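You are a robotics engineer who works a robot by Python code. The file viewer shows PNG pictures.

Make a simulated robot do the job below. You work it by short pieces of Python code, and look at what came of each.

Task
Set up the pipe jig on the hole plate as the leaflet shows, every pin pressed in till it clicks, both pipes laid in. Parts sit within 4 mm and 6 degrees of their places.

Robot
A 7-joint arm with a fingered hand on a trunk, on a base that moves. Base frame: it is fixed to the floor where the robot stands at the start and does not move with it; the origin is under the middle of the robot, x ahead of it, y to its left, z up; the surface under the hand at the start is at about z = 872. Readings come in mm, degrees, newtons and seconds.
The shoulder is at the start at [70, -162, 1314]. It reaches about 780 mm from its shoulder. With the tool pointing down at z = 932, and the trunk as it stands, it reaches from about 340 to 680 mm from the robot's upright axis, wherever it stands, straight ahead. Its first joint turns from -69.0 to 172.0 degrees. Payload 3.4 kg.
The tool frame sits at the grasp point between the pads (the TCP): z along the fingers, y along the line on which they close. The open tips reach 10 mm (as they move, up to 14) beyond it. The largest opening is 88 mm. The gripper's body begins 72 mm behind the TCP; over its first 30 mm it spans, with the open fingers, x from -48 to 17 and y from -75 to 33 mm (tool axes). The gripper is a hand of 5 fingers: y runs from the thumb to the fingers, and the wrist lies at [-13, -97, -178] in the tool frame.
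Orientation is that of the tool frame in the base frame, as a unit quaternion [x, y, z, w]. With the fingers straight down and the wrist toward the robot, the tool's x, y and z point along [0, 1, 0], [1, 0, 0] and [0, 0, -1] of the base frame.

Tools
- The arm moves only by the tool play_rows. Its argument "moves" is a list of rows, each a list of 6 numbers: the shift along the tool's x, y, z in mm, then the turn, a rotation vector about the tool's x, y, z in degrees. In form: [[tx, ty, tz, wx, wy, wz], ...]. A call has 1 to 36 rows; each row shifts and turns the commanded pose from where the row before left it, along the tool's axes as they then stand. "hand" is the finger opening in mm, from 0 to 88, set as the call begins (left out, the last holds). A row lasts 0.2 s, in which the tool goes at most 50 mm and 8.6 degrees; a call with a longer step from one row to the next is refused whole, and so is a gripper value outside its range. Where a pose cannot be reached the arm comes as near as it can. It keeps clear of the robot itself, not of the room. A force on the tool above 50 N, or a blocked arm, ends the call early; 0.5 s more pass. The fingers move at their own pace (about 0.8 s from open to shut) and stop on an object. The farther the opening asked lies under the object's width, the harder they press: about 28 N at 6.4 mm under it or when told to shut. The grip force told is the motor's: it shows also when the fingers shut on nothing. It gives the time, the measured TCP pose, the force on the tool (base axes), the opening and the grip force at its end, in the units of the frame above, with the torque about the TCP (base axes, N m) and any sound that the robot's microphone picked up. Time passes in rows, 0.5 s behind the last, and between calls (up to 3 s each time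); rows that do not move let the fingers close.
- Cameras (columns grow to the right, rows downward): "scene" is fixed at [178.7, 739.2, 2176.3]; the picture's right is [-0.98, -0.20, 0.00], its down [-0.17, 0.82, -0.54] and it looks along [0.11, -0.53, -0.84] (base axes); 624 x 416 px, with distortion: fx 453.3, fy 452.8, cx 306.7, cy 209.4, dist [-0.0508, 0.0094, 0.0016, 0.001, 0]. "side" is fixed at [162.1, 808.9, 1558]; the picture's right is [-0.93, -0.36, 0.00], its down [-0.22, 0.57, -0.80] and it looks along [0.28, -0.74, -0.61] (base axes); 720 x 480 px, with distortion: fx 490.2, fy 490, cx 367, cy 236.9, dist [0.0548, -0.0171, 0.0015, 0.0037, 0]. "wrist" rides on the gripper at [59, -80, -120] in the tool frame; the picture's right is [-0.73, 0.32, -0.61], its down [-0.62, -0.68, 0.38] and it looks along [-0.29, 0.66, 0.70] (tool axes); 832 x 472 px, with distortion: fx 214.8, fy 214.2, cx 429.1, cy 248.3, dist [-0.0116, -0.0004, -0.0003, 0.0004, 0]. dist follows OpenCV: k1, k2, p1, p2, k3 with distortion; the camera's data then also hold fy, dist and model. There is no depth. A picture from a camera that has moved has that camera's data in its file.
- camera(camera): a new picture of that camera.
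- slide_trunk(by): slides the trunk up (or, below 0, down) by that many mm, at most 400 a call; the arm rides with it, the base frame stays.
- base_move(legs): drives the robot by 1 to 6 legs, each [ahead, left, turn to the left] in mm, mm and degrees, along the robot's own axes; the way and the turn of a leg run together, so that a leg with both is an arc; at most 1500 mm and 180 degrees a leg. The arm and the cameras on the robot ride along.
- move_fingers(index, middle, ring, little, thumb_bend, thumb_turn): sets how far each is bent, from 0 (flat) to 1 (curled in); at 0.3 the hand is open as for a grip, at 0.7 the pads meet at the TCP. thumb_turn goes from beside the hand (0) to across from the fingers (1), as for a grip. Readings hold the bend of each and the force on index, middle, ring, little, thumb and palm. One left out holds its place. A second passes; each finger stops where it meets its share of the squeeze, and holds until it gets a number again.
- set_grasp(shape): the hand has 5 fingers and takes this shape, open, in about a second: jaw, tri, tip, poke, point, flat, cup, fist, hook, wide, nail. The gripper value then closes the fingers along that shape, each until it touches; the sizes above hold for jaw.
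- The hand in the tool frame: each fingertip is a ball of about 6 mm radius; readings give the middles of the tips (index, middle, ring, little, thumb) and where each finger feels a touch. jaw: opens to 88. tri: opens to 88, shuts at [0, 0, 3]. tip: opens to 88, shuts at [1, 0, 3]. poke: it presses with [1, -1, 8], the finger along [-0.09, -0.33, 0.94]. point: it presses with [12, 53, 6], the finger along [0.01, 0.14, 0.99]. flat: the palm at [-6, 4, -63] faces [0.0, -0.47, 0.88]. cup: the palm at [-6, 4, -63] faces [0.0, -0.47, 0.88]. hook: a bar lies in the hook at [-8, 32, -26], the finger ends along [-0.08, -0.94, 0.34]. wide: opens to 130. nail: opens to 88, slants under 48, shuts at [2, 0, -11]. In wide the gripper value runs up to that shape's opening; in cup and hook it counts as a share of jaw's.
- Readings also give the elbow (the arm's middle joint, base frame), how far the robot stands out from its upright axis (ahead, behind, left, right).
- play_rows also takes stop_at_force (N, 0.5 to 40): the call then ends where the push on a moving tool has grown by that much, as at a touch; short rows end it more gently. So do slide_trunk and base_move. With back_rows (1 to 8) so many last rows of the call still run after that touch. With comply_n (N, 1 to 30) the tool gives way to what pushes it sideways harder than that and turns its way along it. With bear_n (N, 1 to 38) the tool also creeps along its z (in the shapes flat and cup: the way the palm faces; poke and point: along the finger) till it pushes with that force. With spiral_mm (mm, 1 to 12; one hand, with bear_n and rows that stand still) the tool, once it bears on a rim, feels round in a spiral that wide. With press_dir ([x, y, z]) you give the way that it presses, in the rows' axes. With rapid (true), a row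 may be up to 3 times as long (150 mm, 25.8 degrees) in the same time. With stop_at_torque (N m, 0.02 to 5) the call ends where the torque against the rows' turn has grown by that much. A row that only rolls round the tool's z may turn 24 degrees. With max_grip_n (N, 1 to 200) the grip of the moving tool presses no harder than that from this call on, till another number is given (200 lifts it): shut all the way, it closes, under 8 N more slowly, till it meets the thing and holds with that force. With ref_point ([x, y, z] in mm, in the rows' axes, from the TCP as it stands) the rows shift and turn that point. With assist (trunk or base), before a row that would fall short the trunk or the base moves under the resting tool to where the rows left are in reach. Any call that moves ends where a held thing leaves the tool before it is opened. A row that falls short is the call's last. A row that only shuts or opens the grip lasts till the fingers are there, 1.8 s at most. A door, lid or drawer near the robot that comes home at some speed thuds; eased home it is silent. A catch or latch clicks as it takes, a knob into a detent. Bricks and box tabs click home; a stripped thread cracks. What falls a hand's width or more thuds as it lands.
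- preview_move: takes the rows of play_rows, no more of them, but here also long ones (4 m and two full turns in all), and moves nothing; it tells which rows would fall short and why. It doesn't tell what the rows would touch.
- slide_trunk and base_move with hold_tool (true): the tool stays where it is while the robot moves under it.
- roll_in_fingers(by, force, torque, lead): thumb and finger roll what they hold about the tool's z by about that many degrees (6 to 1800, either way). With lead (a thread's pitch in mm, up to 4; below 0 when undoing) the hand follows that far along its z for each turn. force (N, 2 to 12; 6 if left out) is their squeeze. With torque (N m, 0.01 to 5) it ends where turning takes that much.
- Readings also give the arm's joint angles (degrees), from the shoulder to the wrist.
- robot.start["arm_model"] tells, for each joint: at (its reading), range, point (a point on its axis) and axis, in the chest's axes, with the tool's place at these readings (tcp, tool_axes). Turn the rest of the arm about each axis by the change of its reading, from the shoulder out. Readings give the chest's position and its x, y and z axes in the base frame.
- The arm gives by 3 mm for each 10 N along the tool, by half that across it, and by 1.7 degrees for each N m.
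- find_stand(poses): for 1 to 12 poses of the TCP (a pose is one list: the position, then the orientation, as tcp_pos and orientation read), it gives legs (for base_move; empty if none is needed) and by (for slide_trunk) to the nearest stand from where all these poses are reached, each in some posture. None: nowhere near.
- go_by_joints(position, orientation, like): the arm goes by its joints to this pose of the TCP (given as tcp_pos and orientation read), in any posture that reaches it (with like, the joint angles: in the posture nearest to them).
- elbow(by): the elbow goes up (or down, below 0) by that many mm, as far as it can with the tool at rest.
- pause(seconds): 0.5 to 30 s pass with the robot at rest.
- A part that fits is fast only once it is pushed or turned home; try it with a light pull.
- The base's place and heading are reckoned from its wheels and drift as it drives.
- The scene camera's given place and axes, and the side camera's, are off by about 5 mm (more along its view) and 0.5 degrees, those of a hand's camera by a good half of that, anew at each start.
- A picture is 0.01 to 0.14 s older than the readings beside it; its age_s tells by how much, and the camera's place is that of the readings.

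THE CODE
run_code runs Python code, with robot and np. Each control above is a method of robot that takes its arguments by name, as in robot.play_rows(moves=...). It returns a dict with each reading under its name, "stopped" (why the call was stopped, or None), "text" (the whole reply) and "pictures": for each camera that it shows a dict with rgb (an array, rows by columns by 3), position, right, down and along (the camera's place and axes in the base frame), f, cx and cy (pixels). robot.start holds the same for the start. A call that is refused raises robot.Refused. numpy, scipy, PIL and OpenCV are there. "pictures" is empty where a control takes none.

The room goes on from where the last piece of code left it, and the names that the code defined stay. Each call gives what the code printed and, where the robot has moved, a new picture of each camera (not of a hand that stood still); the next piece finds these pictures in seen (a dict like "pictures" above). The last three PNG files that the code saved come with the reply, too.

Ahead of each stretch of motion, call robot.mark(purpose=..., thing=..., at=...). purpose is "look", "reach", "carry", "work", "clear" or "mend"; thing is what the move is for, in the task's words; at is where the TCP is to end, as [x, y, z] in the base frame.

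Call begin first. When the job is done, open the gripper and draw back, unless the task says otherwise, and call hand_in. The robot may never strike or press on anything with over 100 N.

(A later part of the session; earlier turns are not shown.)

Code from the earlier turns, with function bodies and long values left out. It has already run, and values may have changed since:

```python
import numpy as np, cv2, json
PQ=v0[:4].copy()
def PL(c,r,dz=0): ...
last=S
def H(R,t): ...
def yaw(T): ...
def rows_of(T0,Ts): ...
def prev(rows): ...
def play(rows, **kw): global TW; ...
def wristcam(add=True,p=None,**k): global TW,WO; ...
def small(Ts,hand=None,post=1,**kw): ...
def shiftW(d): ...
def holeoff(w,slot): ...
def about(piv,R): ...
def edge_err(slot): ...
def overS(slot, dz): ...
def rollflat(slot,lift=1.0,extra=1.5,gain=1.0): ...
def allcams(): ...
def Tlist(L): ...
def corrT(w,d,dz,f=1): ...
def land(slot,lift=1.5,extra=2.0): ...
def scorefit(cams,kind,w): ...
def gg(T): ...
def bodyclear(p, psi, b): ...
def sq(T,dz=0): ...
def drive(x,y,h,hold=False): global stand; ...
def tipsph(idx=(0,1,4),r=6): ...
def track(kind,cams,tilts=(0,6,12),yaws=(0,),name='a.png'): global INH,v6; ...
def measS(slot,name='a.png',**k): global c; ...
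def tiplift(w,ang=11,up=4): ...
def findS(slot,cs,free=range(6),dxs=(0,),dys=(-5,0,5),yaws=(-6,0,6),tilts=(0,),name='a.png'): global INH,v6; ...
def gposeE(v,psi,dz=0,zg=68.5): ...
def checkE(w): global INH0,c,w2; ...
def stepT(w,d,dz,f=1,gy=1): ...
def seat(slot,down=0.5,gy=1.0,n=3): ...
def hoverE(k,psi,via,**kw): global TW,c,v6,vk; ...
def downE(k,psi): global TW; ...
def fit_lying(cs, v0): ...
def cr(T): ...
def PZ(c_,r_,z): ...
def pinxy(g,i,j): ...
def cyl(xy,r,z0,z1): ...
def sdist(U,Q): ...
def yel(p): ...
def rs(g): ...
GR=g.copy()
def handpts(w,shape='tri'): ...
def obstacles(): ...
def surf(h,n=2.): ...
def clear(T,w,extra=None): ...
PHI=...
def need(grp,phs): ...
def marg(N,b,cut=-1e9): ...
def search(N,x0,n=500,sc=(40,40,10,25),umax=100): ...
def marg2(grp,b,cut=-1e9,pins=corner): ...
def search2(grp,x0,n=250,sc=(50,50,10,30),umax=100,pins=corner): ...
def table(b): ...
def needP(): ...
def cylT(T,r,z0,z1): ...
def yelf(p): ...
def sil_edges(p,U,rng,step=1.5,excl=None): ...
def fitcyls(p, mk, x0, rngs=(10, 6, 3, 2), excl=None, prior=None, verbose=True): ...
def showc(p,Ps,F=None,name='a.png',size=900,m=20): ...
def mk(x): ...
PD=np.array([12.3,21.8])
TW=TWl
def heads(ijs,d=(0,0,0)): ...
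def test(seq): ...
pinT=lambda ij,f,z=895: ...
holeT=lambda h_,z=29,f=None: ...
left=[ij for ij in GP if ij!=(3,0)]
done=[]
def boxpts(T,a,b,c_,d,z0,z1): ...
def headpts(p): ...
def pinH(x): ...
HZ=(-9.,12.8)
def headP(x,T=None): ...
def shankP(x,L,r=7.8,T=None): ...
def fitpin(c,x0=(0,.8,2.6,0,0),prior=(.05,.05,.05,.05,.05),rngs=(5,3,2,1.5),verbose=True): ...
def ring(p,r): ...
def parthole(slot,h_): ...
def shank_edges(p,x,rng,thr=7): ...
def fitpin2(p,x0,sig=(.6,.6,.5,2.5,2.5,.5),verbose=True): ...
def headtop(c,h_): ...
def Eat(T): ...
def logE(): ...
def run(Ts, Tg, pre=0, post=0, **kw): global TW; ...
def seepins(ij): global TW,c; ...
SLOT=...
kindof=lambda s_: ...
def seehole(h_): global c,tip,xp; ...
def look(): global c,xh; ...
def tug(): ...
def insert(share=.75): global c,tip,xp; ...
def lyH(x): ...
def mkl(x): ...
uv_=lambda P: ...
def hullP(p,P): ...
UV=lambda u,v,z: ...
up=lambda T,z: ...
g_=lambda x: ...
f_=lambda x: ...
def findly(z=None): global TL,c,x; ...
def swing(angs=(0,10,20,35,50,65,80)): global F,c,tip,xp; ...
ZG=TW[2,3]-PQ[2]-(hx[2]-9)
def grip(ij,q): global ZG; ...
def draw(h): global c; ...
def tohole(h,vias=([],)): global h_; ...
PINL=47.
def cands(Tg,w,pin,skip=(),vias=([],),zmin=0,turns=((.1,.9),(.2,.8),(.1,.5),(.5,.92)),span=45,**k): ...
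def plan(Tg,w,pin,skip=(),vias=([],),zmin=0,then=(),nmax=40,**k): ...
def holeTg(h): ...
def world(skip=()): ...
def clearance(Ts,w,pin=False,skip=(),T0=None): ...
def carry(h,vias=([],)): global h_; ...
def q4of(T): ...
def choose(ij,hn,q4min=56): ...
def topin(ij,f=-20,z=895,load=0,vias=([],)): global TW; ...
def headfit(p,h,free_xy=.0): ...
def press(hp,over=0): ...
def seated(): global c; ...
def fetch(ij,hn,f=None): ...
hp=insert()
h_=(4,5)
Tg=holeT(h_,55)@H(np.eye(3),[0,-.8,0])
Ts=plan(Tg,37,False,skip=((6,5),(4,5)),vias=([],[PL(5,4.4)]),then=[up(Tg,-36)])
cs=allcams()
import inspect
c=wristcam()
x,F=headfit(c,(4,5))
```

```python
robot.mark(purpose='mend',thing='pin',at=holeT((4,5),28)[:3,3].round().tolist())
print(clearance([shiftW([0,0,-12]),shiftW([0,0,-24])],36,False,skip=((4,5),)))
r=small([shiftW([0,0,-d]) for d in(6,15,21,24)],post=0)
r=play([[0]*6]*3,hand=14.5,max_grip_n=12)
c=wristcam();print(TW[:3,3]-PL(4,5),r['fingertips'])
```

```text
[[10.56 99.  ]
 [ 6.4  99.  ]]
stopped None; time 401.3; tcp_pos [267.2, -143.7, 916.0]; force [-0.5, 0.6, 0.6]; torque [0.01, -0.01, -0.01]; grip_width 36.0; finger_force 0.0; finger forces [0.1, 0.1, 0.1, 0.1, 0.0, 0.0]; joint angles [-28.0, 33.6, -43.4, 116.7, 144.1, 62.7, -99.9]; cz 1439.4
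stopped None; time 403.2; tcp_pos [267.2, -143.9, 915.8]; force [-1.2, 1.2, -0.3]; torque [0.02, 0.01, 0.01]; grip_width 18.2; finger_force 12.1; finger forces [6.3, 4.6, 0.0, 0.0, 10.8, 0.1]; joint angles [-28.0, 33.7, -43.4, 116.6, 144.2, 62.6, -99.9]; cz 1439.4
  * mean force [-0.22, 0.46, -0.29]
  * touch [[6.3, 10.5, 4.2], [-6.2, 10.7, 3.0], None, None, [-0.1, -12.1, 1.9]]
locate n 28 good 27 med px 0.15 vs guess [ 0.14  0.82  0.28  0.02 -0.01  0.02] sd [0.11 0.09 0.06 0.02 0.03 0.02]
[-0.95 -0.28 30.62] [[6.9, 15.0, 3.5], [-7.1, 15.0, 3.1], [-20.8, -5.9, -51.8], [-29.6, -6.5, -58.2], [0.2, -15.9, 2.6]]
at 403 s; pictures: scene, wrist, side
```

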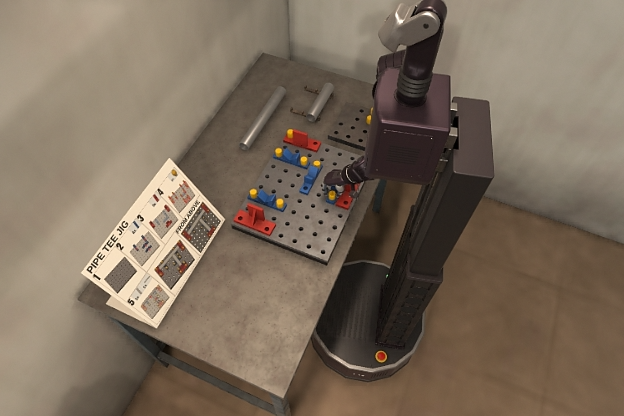

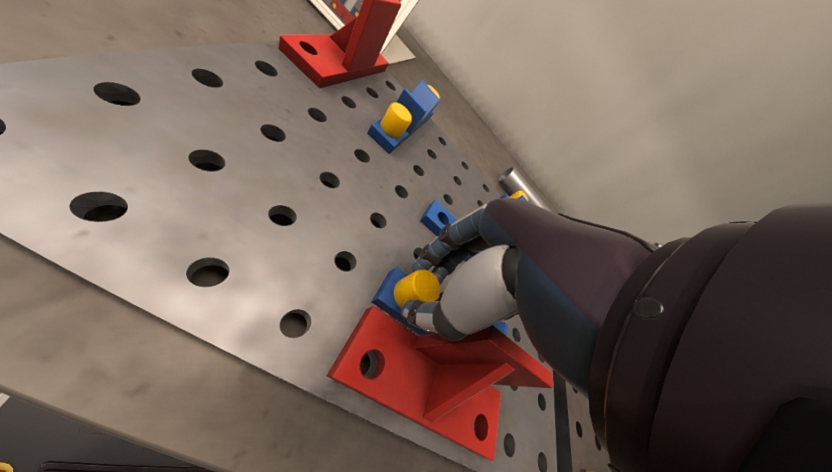

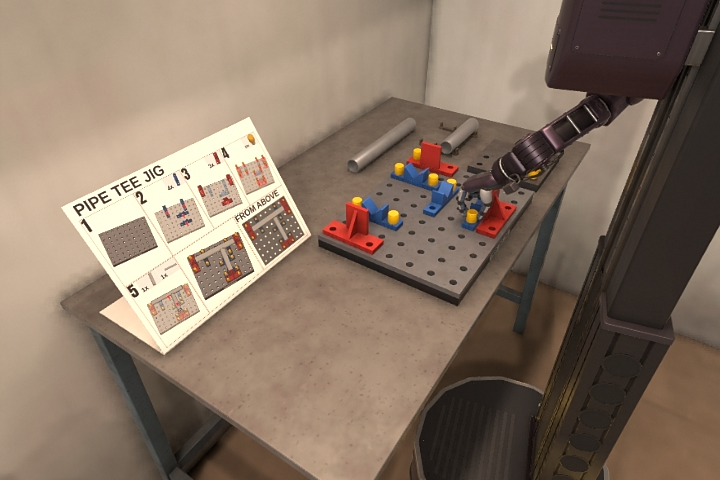

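```python
ZG=TW[2,3]-PQ[2]-28.2
press(np.array([-.0,0,0.]))
c=wristcam();print(TW[:3,3]-PL(4,5),headtop(c,(4,5)))
```

```text
stopped None; time 404.4; tcp_pos [266.4, -142.7, 911.7]; force [-2.4, 0.3, 19.6]; torque [0.03, 0.05, -0.06]; grip_width 16.0; finger_force 19.8; finger forces [11.3, 8.9, 0.0, 0.0, 23.0, 0.1]; joint angles [-27.6, 33.4, -43.4, 115.2, 143.8, 61.7, -99.2]; cz 1439.9
  * touch [[6.0, 9.8, 2.5], [-5.9, 10.1, 4.3], None, None, [-1.1, -12.5, 1.4]]
  (pose from readings) [-2.79  0.07  8.4 ]
Traceback (most recent call last):
  File "code184", line 2, in <module>
    press(np.array([-.0,0,0.]))
    ~~~~~^^^^^^^^^^^^^^^^^^^^^^
  File "code179", line 7, in press
    assert 'snap' in str(r.get('heard')),'no click'
           ^^^^^^^^^^^^^^^^^^^^^^^^^^^^^
AssertionError: no click
at 404 s; pictures: scene, wrist, side
```

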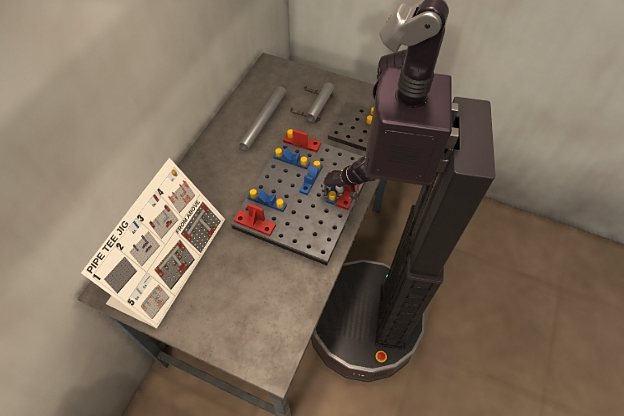

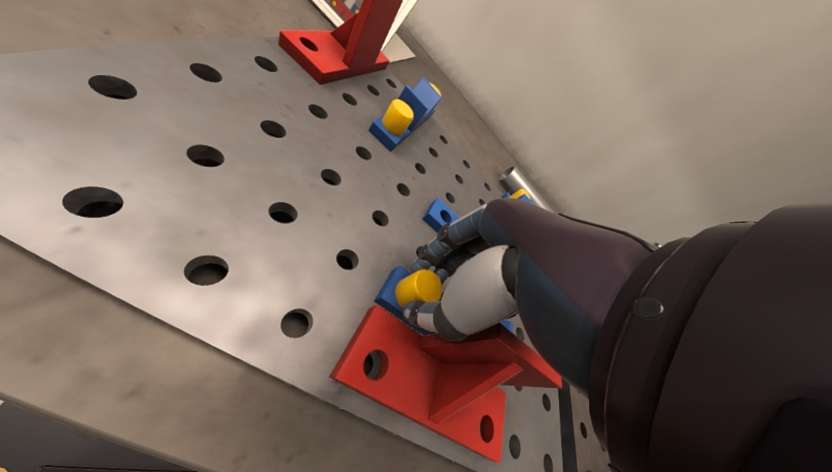

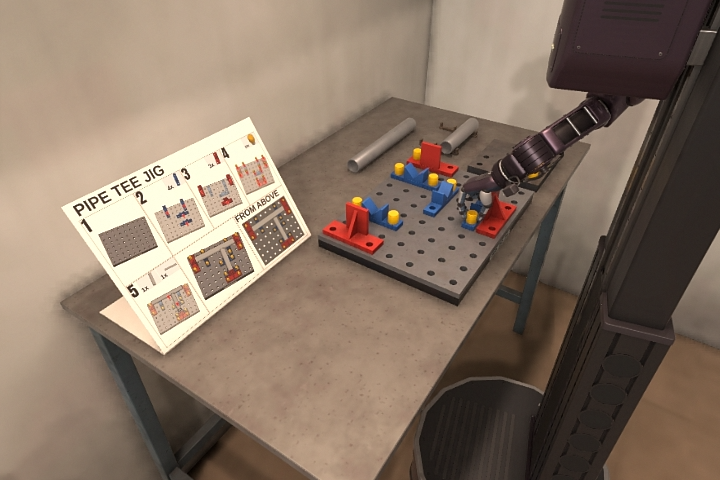

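```python
c=wristcam();print(TW[:3,3]-PL(4,5),headtop(c,(4,5)))
x,F=headfit(c,(4,5));print(x)
showc(c,[cylT(H(np.eye(3),PL(4,5,x[0])+[x[2],x[3],0]),x[1],-PD[1],0)],F,size=700,m=40,name='b.png')
print(last['text'])
```

```text
locate n 27 good 27 med px 0.16 vs guess [ 0.23 -2.21  1.98  0.01 -0.01  0.04] sd [0.11 0.08 0.06 0.02 0.03 0.02]
[-0.76 -0.16 25.95] (array([34.2, 12.2]), 68)
[34.4 12.4 -0.2 -0.1]
time: 404.4
tcp_pos: [266.4, -142.7, 911.7]
orientation: [0.779, 0.627, 0.002, 0.0]
force: [-2.4, 0.3, 19.6]
torque: [0.03, 0.05, -0.06]
grip_width: 16.0
finger_force: 19.8
shape: tri
bend: [0.64, 0.64, 1.0, 1.0, 0.61, 1.0]
finger forces: [11.3, 8.9, 0.0, 0.0, 23.0, 0.1]
fingertips: [[7.5, 13.5, 3.6], [-8.4, 13.5, 2.6], [-21.3, -4.2, -55.2], [-30.5, -3.7, -58.9], [-1.6, -16.0, 1.5]]
touch: [[6.0, 9.8, 2.5], [-5.9, 10.1, 4.3], -, -, [-1.1, -12.5, 1.4]]
joint angles: [-27.6, 33.4, -43.4, 115.2, 143.8, 61.7, -99.2]
elbow: [24.8, -326.3, 1188.5]
joints allow a turn about the tool's z of: [40.0, -280.0]
trunk travel left (down, up): [-927.0, 13.0]
robot x, y, heading: [58.3, -11.3, 1.2]
stands out: [261.0, 261.0, 261.0, 390.0]
chest position: [54.0, -11.7, 1439.9]
chest axes: [[0.9998, 0.0201, 0.0024], [-0.0201, 0.9998, 0.0007], [-0.0024, -0.0008, 1.0]]
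at 404 s; pictures: b.png
```

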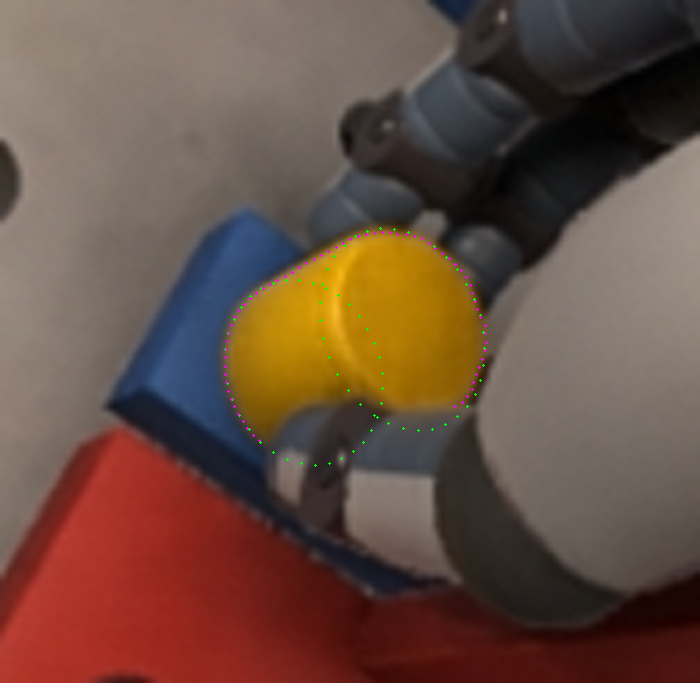

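```python
play([[0,0,-x_,0,0,0] for x_ in np.array([.4,.4,.2])*12]+[[0]*6]*2)
c=wristcam();print(TW[:3,3]-PL(4,5),headtop(c,(4,5)))
```

```text
stopped None; time 405.7; tcp_pos [267.4, -144.0, 914.6]; force [-0.5, -0.2, -1.1]; torque [-0.01, 0.01, -0.02]; grip_width 15.0; finger_force 20.4; finger forces [9.6, 6.9, 0.0, 0.0, 17.5, 0.0]; joint angles [-27.8, 33.6, -43.5, 116.2, 144.1, 62.6, -99.7]; cz 1439.9
  * mean force [-0.46, 0.5, -0.83]
  * touch [[6.7, 9.7, 3.0], [-6.0, 10.3, 3.5], None, None, [-1.5, -12.1, 2.4]]
  (pose from readings) [-2.09 -1.11 -8.49]
locate n 27 good 26 med px 0.13 vs guess [-0.71 -1.35  1.38  0.1  -0.09  0.12] sd [0.11 0.09 0.06 0.02 0.03 0.02]
[-0.94 -0.37 28.48] (array([34.4, 12.2]), 67)
at 406 s; pictures: scene, wrist, side
```

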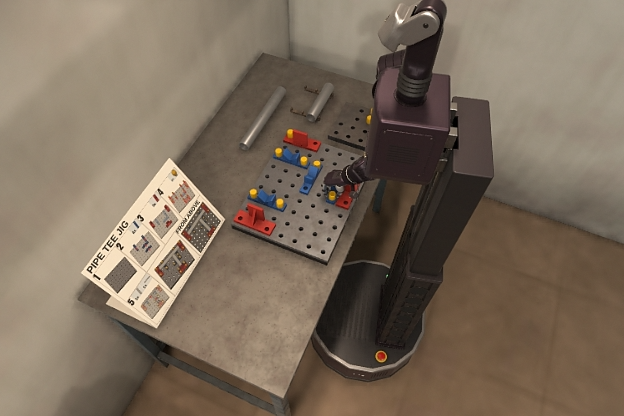

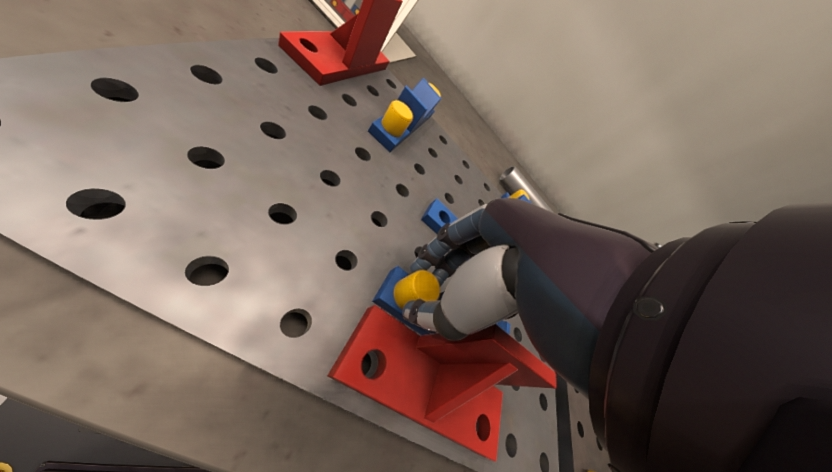

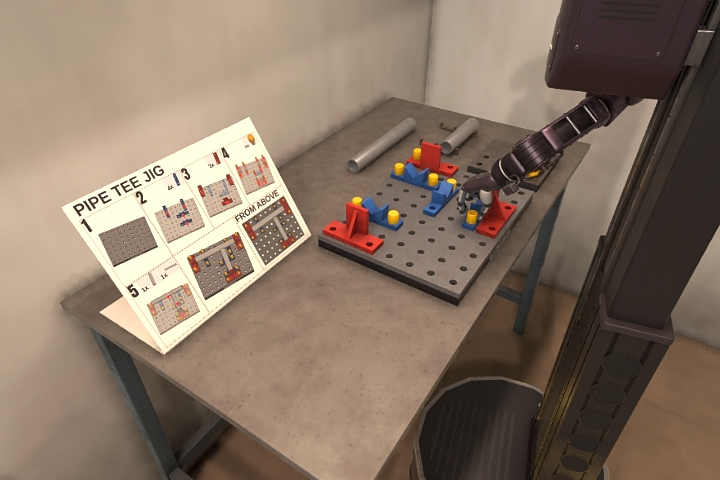

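```python
r=play([[0,0,-x_,0,0,0] for x_ in (2,3,4,5,4,2)]+[[0]*6],hand=14.5,max_grip_n=14)
c=wristcam();print(TW[:3,3]-PL(4,5),r['fingertips'])
xh,F,sd=fitpin(c,x0=(0,.5,ZG,0,0),prior=(.1,.1,.3,.1,.1),verbose=False);print('pin',xh)
showc(c,[headP(xh),ring(parthole('55',(4,5)),8.1)],F,size=700,m=30,name='b.png')
```

```text
stopped None; time 407.5; tcp_pos [266.5, -145.2, 936.0]; force [-0.3, -0.1, 0.5]; torque [0.0, 0.02, -0.01]; grip_width 14.0; finger_force 0.0; finger forces [0.0, 0.0, 0.0, 0.0, 0.1, 0.0]; joint angles [-28.7, 35.1, -43.3, 121.6, 145.3, 66.0, -101.6]; cz 1440.0
locate n 30 good 30 med px 0.16 vs guess [ 1.66 -0.35 -1.4   0.07 -0.06  0.01] sd [0.14 0.1  0.06 0.02 0.03 0.02]
[-1.04 -0.75 50.55] [[6.6, 12.7, 2.6], [-6.9, 12.6, 3.2], [-20.8, -5.3, -47.4], [-31.0, -7.1, -54.2], [0.3, -13.2, 3.4]]
pin [ 2.71 -3.25  2.72 -0.91  2.96]
at 407 s; pictures: scene, wrist, side, b.png
```

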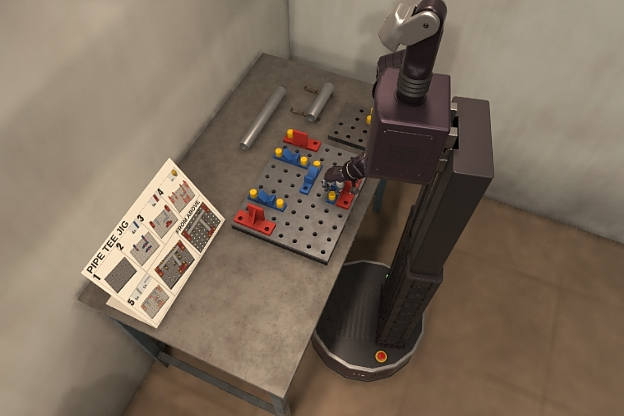

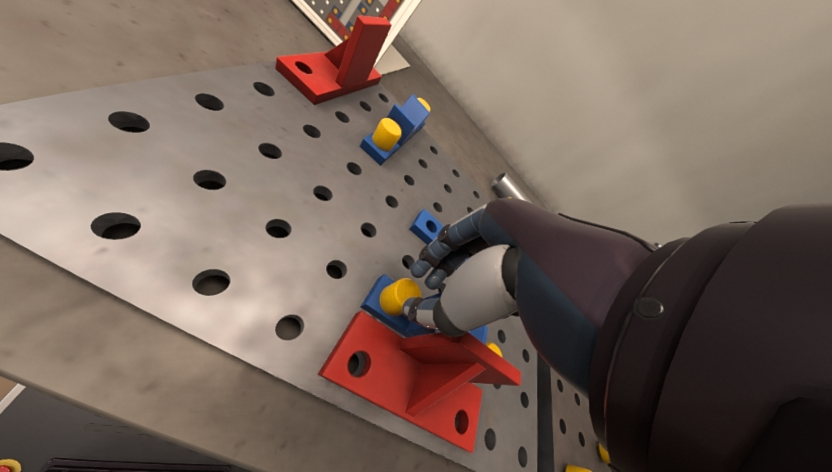

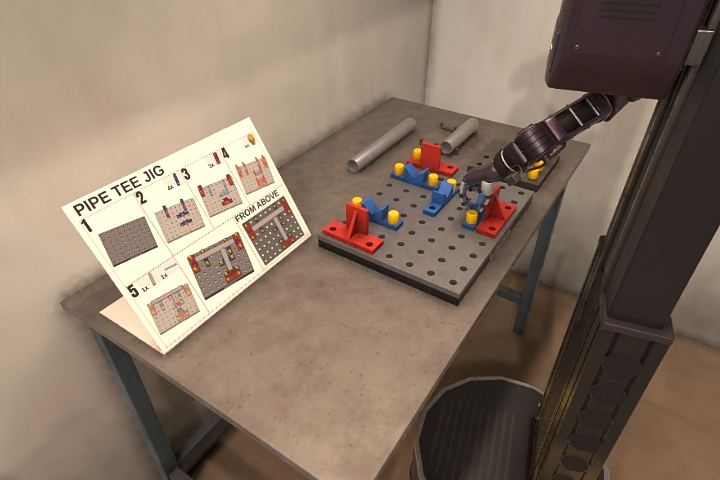

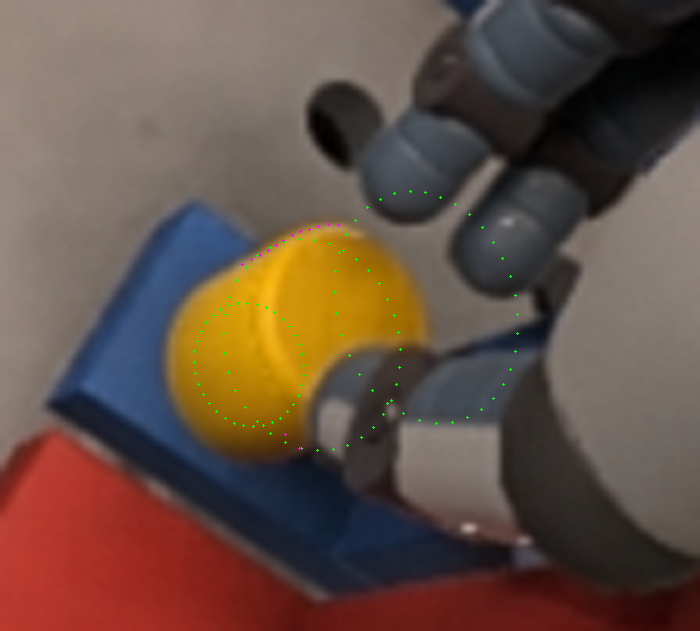

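```python
print(headtop(c,(4,5)));x,F=headfit(c,(4,5));print(x)
showc(c,[cylT(H(np.eye(3),PL(4,5,x[0])+[x[2],x[3],0]),x[1],-PD[1],0)],F,size=700,m=40,name='b.png')
print(last['text'])
for h in done:
    try: print(h,headfit(c,h)[0])
    except Exception as e: print(h,'-')
```

```text
(array([35.1, 12.5]), 62)
[35.2 12.5 -0.1 -0. ]
time: 407.5
tcp_pos: [266.5, -145.2, 936.0]
orientation: [0.778, 0.628, 0.0, -0.002]
force: [-0.3, -0.1, 0.5]
torque: [0.0, 0.02, -0.01]
grip_width: 14.0
finger_force: 0.0
shape: tri
bend: [0.63, 0.64, 0.95, 0.98, 0.63, 1.0]
finger forces: [0.0, 0.0, 0.0, 0.0, 0.1, 0.0]
fingertips: [[6.6, 12.7, 2.6], [-6.9, 12.6, 3.2], [-20.8, -5.3, -47.4], [-31.0, -7.1, -54.2], [0.3, -13.2, 3.4]]
joint angles: [-28.7, 35.1, -43.3, 121.6, 145.3, 66.0, -101.6]
elbow: [30.1, -337.2, 1199.0]
joints allow a turn about the tool's z of: [40.0, -110.0]
trunk travel left (down, up): [-927.0, 13.0]
robot x, y, heading: [58.3, -11.3, 1.2]
stands out: [261.0, 261.0, 261.0, 399.0]
chest position: [55.2, -14.6, 1440.0]
chest axes: [[0.9998, 0.0201, 0.0007], [-0.0201, 0.9998, 0.0015], [-0.0007, -0.0015, 1.0]]
(6, 2) -
(6, 0) -
(8, 0) -
(2, 2) [34.9 12.4 -0.   0.1]
(2, 0) [35.7 12.2  0.   0. ]
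(6, 3) -
(4, 5) [35.2 12.5 -0.1 -0. ]
(6, 5) [35.6 11.4 -0.1 -0. ]
at 407 s; pictures: b.png
```

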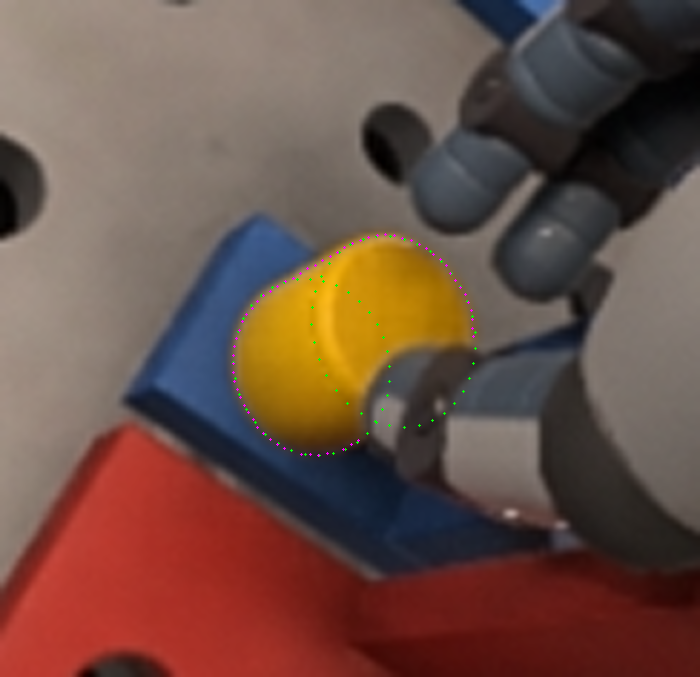

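```python
robot.mark(purpose='mend',thing='pin',at=holeT((4,5),28)[:3,3].round().tolist())
dd=np.array([.5,.8,0])
r=play([[0]*6]+rows_of(TW,[shiftW(dd*f+[0,0,-d]) for f,d in((.5,3),(1,11),(1,19),(1,22.5))]),hand=36)
r=play([[0]*6]*3,hand=11,max_grip_n=18)
c=wristcam();print(TW[:3,3]-PL(4,5),r['fingertips'],headtop(c,(4,5)))
```

```text
stopped None; time 409.3; tcp_pos [269.0, -142.8, 912.5]; force [0.1, 0.3, -1.2]; torque [-0.03, 0.03, -0.05]; grip_width 34.9; finger_force 0.0; finger forces [0.1, 0.0, 0.1, 0.0, 0.0, 0.0]; joint angles [-27.4, 33.6, -43.8, 115.9, 144.2, 62.6, -99.5]; cz 1440.0
stopped None; time 411.1; tcp_pos [268.6, -142.8, 912.4]; force [-1.6, -0.3, 0.4]; torque [0.02, 0.02, 0.0]; grip_width 16.6; finger_force 18.2; finger forces [7.6, 6.3, 0.0, 0.1, 15.8, 0.1]; joint angles [-27.4, 33.6, -43.8, 115.9, 144.2, 62.6, -99.5]; cz 1440.8
  * mean force [-0.74, 0.22, 0.16]
  * touch [[5.6, 10.4, 2.6], [-6.2, 9.6, 2.0], None, None, [0.1, -13.1, 2.3]]
locate n 28 good 27 med px 0.16 vs guess [-0.16 -0.53  0.22 -0.    0.01  0.01] sd [0.11 0.09 0.05 0.02 0.03 0.02]
[-0.01  0.3  28.02] [[7.0, 13.0, 3.2], [-8.9, 13.2, 1.3], [-20.6, -6.0, -52.1], [-30.0, -7.1, -56.9], [0.3, -16.7, 1.5]] (array([34.8, 12.4]), 65)
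at 411 s; pictures: scene, wrist, side
```

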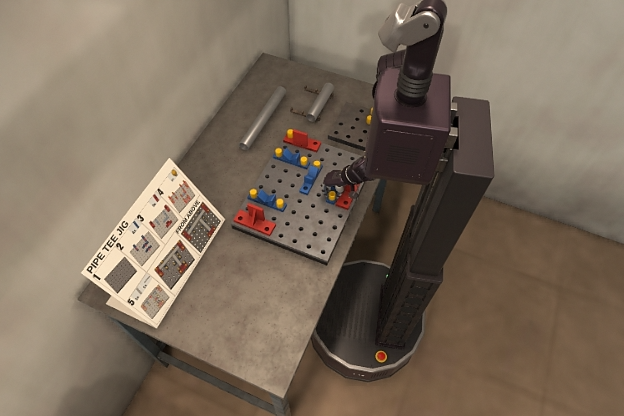

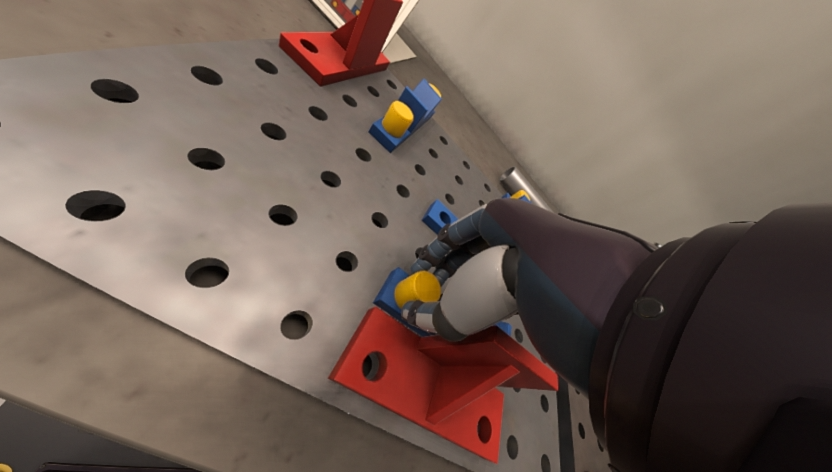

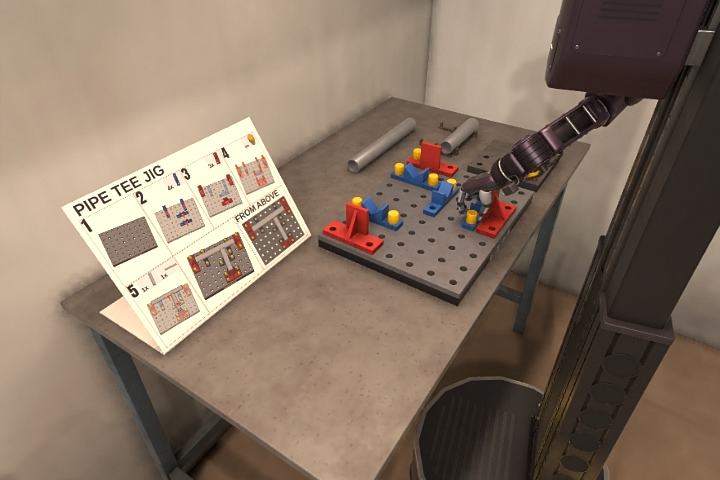

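```python
r=play([[0,0,-x_,0,0,0] for x_ in (2,2,2,1)]+[[0]*6]*2,hand=0,max_grip_n=20)
c=wristcam();print(TW[:3,3]-PL(4,5),r['fingertips'],headtop(c,(4,5)))
```

```text
stopped None; time 412.4; tcp_pos [268.3, -144.1, 917.5]; force [-1.0, -0.1, -10.2]; torque [0.0, 0.0, 0.01]; grip_width 15.1; finger_force 19.3; finger forces [8.0, 8.3, 0.0, 0.1, 16.9, 0.1]; joint angles [-27.7, 33.8, -43.9, 117.0, 144.2, 63.4, -99.9]; cz 1439.9
  * mean force [-1.06, -0.74, -9.57]
  * touch [[7.3, 10.2, 3.2], [-4.6, 11.1, 3.0], None, None, [-0.1, -12.2, 1.6]]
locate n 28 good 27 med px 0.14 vs guess [-1.99  1.39  1.99 -0.05  0.05 -0.03] sd [0.12 0.09 0.06 0.02 0.03 0.02]
[-0.37  0.17 31.95] [[9.1, 12.7, 2.9], [-6.7, 14.4, 2.6], [-20.9, -5.4, -55.2], [-30.7, -5.5, -59.4], [-0.1, -16.7, 2.2]] (array([37.8, 12.6]), 62)
at 412 s; pictures: scene, wrist, side
```

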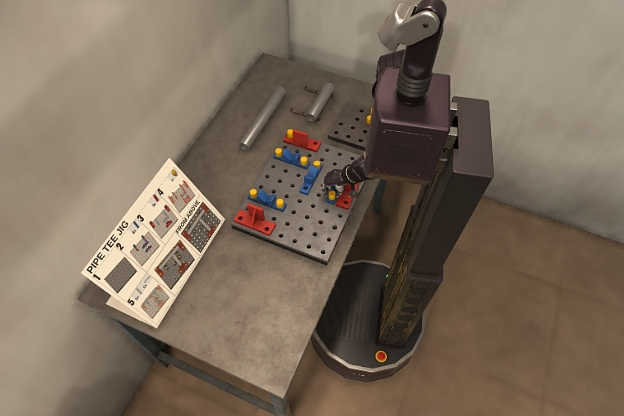

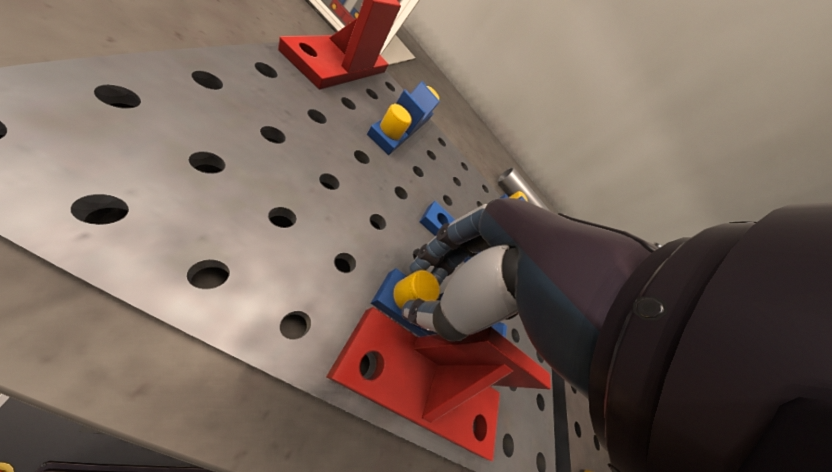

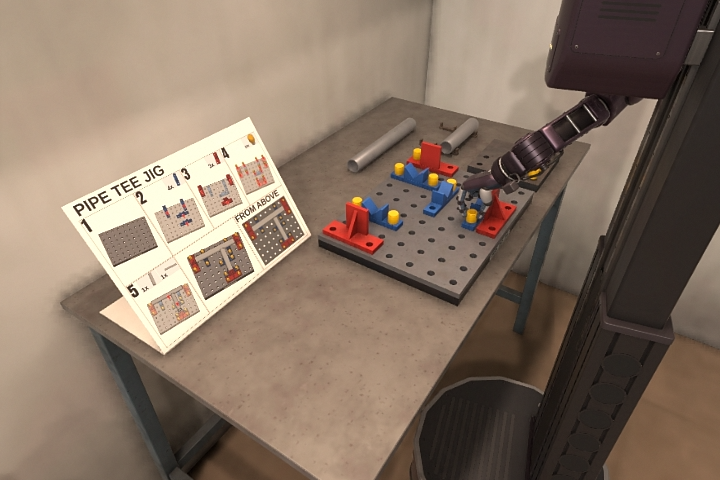

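```python
r=play([[0,0,-x_,0,0,0] for x_ in (2,3,3,3,2)]+[[0]*6]*2)
c=wristcam();print(TW[:3,3]-PL(4,5),r['fingertips'])
xh,F,sd=fitpin(c,x0=(0,.5,ZG,0,0),prior=(.1,.1,.3,.1,.1),verbose=False);print('pin',xh)
showc(c,[headP(xh),ring(parthole('55',(4,5)),8.1)],F,size=700,m=30,name='b.png')
```

```text
stopped None; time 413.9; tcp_pos [268.9, -142.0, 935.4]; force [-0.1, -0.6, -1.2]; torque [-0.02, 0.01, -0.01]; grip_width 16.0; finger_force 19.8; finger forces [11.1, 10.0, 0.1, 0.1, 18.8, 0.0]; joint angles [-28.1, 34.9, -43.7, 121.4, 145.4, 66.3, -101.7]; cz 1441.4
  * mean force [0.28, -0.09, -0.23]
  * touch [[4.7, 11.2, 3.6], [-5.9, 11.3, 3.1], None, None, [1.5, -12.1, 1.7]]
  * heard pop
locate n 29 good 29 med px 0.15 vs guess [ 2.89 -3.28 -3.26  0.06 -0.04  0.02] sd [0.14 0.11 0.06 0.02 0.03 0.02]
[ 0.97  0.97 50.19] [[7.1, 14.0, 2.7], [-7.7, 13.9, 3.1], [-21.4, -4.0, -54.9], [-30.7, -5.5, -59.4], [-0.1, -16.7, 2.2]]
pin [ 0.39 -0.08  1.72 -0.95 -2.42]
at 414 s; pictures: scene, wrist, side, b.png
```

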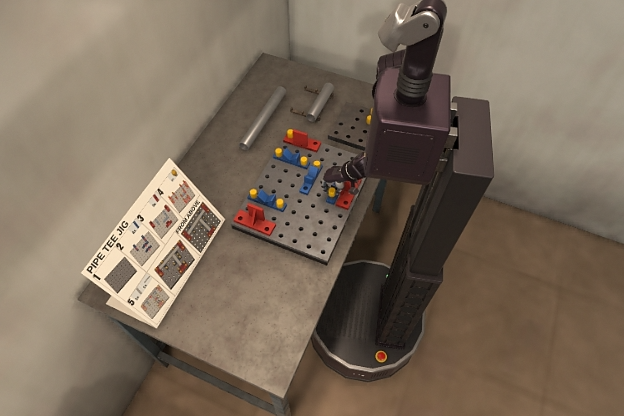

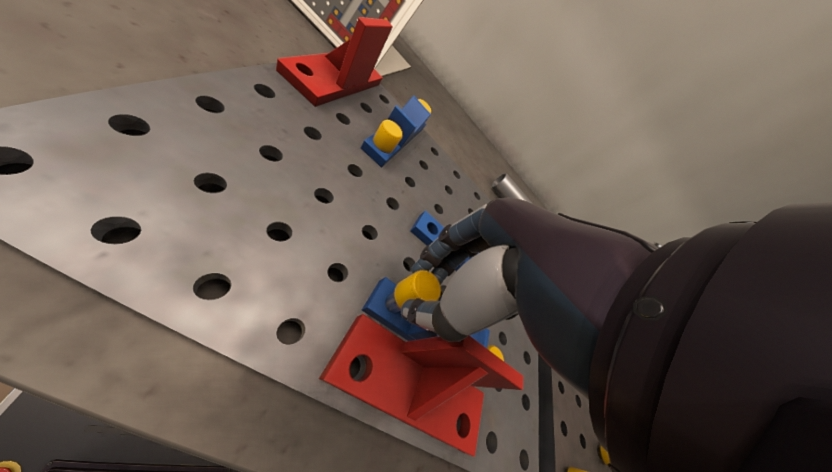

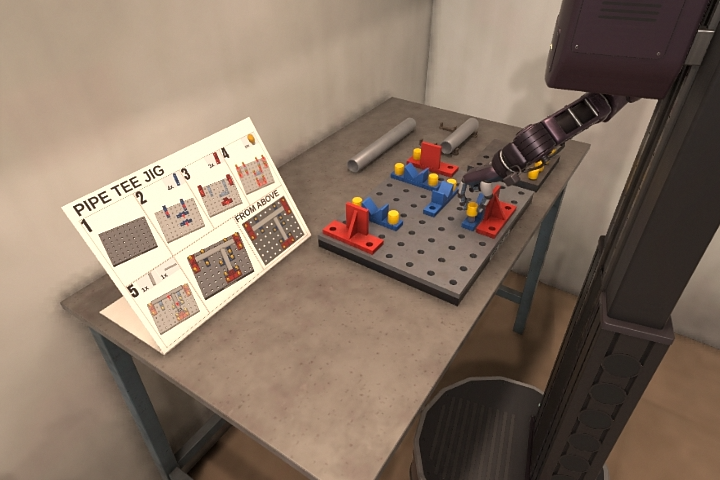

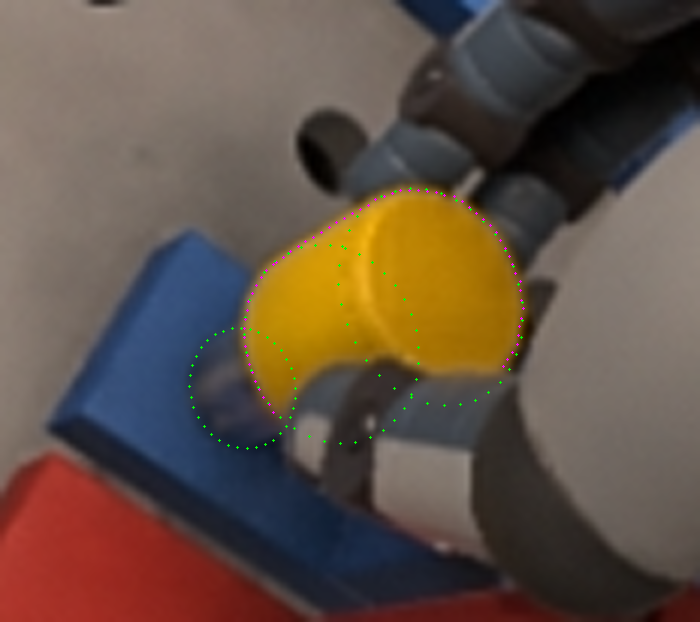

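```python
ZG=2.0
hp=(TW@[xh[0],xh[1],0,1])[:3]-PL(*h_);print(hp)
press(hp)
c=wristcam();print(TW[:3,3]-PL(4,5),headtop(c,(4,5)))
```

```text
[ 0.97  1.37 50.19]
stopped None; time 415.9; tcp_pos [268.4, -144.0, 911.5]; force [0.1, -0.4, 21.1]; torque [-0.02, -0.04, -0.06]; grip_width 16.7; finger_force 20.6; finger forces [10.0, 11.7, 0.0, 0.0, 22.0, 0.0]; joint angles [-27.3, 33.8, -44.1, 115.1, 143.5, 61.8, -98.4]; cz 1440.9
  * touch [[7.2, 10.9, 3.2], [-5.1, 9.8, 3.7], None, None, [0.7, -13.0, 2.0]]
  * heard snap
  (pose from readings) [-1.61 -0.74  8.45]
stopped None; time 417.0; tcp_pos [266.5, -144.3, 912.8]; force [-1.0, 0.2, -3.7]; torque [-0.01, -0.01, -0.05]; grip_width 15.8; finger_force 20.3; finger forces [9.4, 8.4, 0.0, 0.0, 17.6, 0.0]; joint angles [-28.2, 33.3, -43.0, 116.0, 143.9, 62.1, -99.9]; cz 1441.0
  * mean force [-0.53, 0.25, -3.91]
  * touch [[6.9, 11.6, 3.2], [-4.9, 11.3, 3.7], None, None, [1.9, -12.4, 1.9]]
  (pose from readings) [-1.84 -0.26 -9.7 ]
locate n 27 good 26 med px 0.15 vs guess [ 0.71 -2.06  0.6   0.11 -0.12 -0.01] sd [0.11 0.09 0.06 0.02 0.03 0.02]
[-1.2  -0.95 27.95] (array([34.3, 12.2]), 65)
at 417 s; pictures: scene, wrist, side
```

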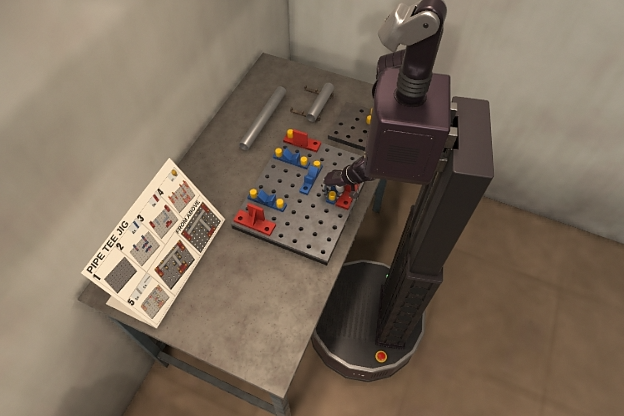

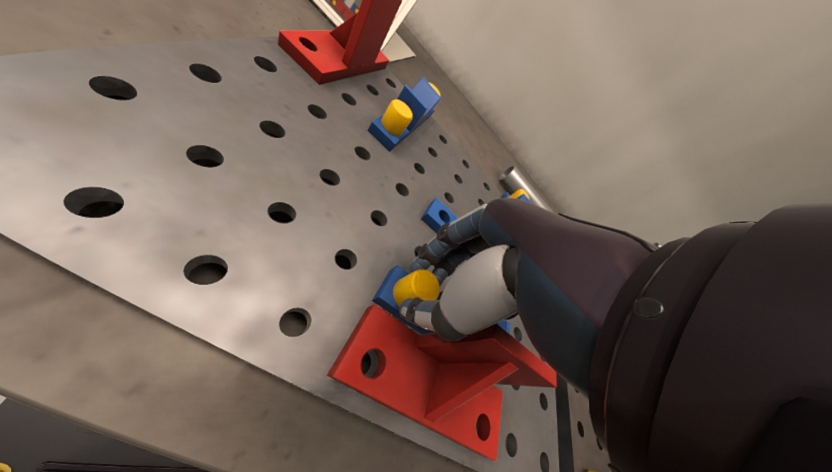

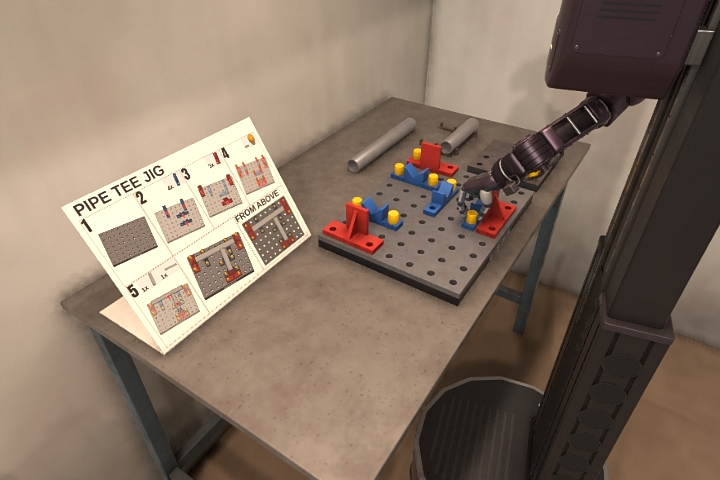

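```python
done.remove((4,5));done.append((4,5))
for ij in left: print(ij,pinxy(GR,*ij).round(0),uv_(np.r_[pinxy(GR,*ij),0]))
for ij,hn in (((1,3),(8,2)),((1,2),(8,2)),((1,3),(6,6)),((1,2),(6,6)),((1,3),(4,3)),((1,2),(4,3)),((0,3),(4,3)),((0,2),(4,3))):
    try: print(ij,hn,end=' ');choose(ij,hn)
    except RuntimeError as e: print(e)
```

```text
(0, 0) [ 159. -427.] [-145.01 -304.81    0.  ]
(0, 1) [ 149. -476.] [-145.   -354.81    0.  ]
(0, 2) [ 138. -525.] [-144.99 -404.81    0.  ]
(0, 3) [ 128. -574.] [-144.98 -454.81    0.  ]
(1, 2) [ 187. -535.] [ -94.99 -404.8     0.  ]
(1, 3) [ 177. -584.] [ -94.98 -454.8     0.  ]
(1, 3) (8, 2) no pick
(1, 2) (8, 2) no pick
(1, 3) (6, 6) pick at -20 q4 57
(1, 2) (6, 6) pick at -20 q4 73
(1, 3) (4, 3) no pick
(1, 2) (4, 3) no pick
(0, 3) (4, 3) no pick
(0, 2) (4, 3) no pick
at 417 s; pictures: scene, wrist, side
```

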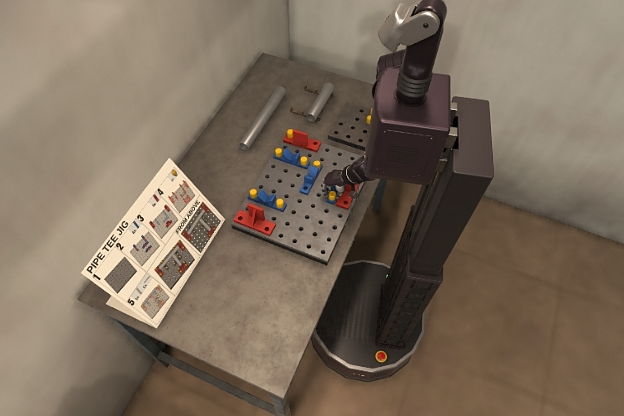

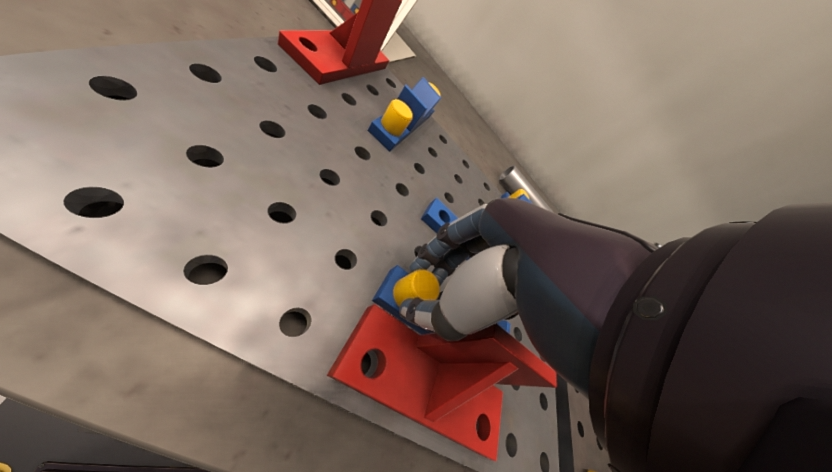

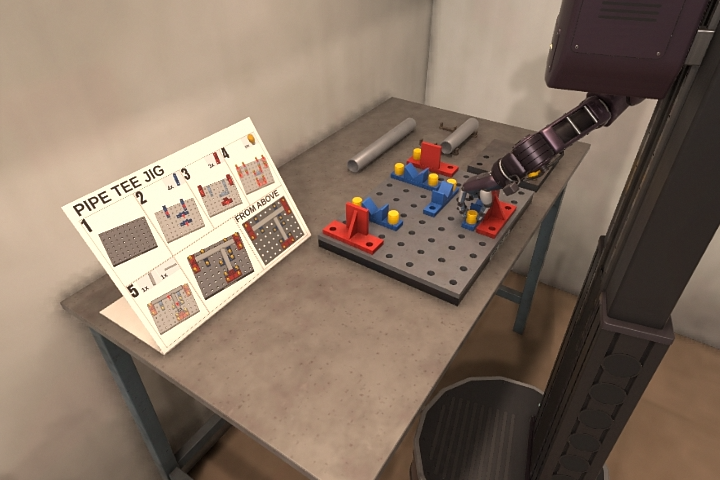

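```python
for ij in ((1,3),(0,3),(1,2),(0,2)):
    for f in (0,-20,-30,-40,-55):
        Tg=pinT(ij,f)
        print(ij,f,'q4 %.0f'%q4of(Tg),'cl %.1f'%clearance([Tg],37,False,(ij,),T0=Tg)[0,0],[ (hn,str(test([shiftW([0,0,70]),pinT(ij,f,975),pinT(ij,f,890),pinT(ij,f,975),holeT(hn,100),holeT(hn,18)])[1])[:70]) for hn in((6,6),(8,2))])
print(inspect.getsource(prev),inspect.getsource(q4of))
```

```text
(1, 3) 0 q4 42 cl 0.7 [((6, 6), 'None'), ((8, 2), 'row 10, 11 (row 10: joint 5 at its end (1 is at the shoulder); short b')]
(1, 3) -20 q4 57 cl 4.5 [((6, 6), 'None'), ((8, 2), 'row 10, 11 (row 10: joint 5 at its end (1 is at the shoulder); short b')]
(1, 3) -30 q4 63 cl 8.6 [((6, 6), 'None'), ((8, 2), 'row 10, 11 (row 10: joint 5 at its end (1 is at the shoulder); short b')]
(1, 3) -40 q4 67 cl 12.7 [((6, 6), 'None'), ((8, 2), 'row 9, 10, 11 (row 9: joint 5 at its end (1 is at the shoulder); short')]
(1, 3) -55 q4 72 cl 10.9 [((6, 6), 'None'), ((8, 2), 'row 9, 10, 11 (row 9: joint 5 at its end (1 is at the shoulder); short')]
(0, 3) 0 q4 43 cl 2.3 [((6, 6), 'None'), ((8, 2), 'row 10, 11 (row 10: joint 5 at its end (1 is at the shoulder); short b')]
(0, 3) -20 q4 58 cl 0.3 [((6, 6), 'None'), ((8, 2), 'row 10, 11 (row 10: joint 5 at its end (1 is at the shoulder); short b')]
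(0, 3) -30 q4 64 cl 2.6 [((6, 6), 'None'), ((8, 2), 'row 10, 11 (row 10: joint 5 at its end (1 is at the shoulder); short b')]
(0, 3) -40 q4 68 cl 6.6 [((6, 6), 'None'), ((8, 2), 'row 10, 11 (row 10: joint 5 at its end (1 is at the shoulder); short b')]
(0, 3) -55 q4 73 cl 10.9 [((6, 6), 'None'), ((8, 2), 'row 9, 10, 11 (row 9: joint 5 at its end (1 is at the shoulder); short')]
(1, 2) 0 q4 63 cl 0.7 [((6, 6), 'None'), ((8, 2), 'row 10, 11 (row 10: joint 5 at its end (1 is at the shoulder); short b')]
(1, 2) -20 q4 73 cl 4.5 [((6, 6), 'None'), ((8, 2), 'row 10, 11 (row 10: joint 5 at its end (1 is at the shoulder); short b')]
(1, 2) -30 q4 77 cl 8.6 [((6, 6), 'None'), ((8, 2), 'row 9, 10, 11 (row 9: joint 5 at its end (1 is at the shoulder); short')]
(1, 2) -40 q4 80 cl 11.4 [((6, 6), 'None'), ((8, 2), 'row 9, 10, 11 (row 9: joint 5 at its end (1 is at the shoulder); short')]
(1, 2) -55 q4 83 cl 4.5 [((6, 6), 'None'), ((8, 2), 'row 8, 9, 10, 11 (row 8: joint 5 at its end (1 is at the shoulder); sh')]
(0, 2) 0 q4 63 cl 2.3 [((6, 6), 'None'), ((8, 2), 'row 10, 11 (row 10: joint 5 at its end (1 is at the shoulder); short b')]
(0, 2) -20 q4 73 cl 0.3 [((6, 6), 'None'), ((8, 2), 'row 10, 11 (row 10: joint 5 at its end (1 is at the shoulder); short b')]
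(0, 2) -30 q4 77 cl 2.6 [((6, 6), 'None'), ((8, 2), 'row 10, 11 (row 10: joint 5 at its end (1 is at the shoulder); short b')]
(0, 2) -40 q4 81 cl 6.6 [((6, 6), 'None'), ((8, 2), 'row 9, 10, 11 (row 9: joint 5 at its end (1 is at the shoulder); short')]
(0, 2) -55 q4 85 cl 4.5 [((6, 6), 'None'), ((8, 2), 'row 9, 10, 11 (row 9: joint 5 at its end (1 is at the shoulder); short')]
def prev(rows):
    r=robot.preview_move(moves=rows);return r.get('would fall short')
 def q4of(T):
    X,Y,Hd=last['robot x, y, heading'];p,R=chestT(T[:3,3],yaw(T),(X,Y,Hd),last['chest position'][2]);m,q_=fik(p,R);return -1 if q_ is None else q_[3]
at 417 s; pictures: scene, wrist, side
```

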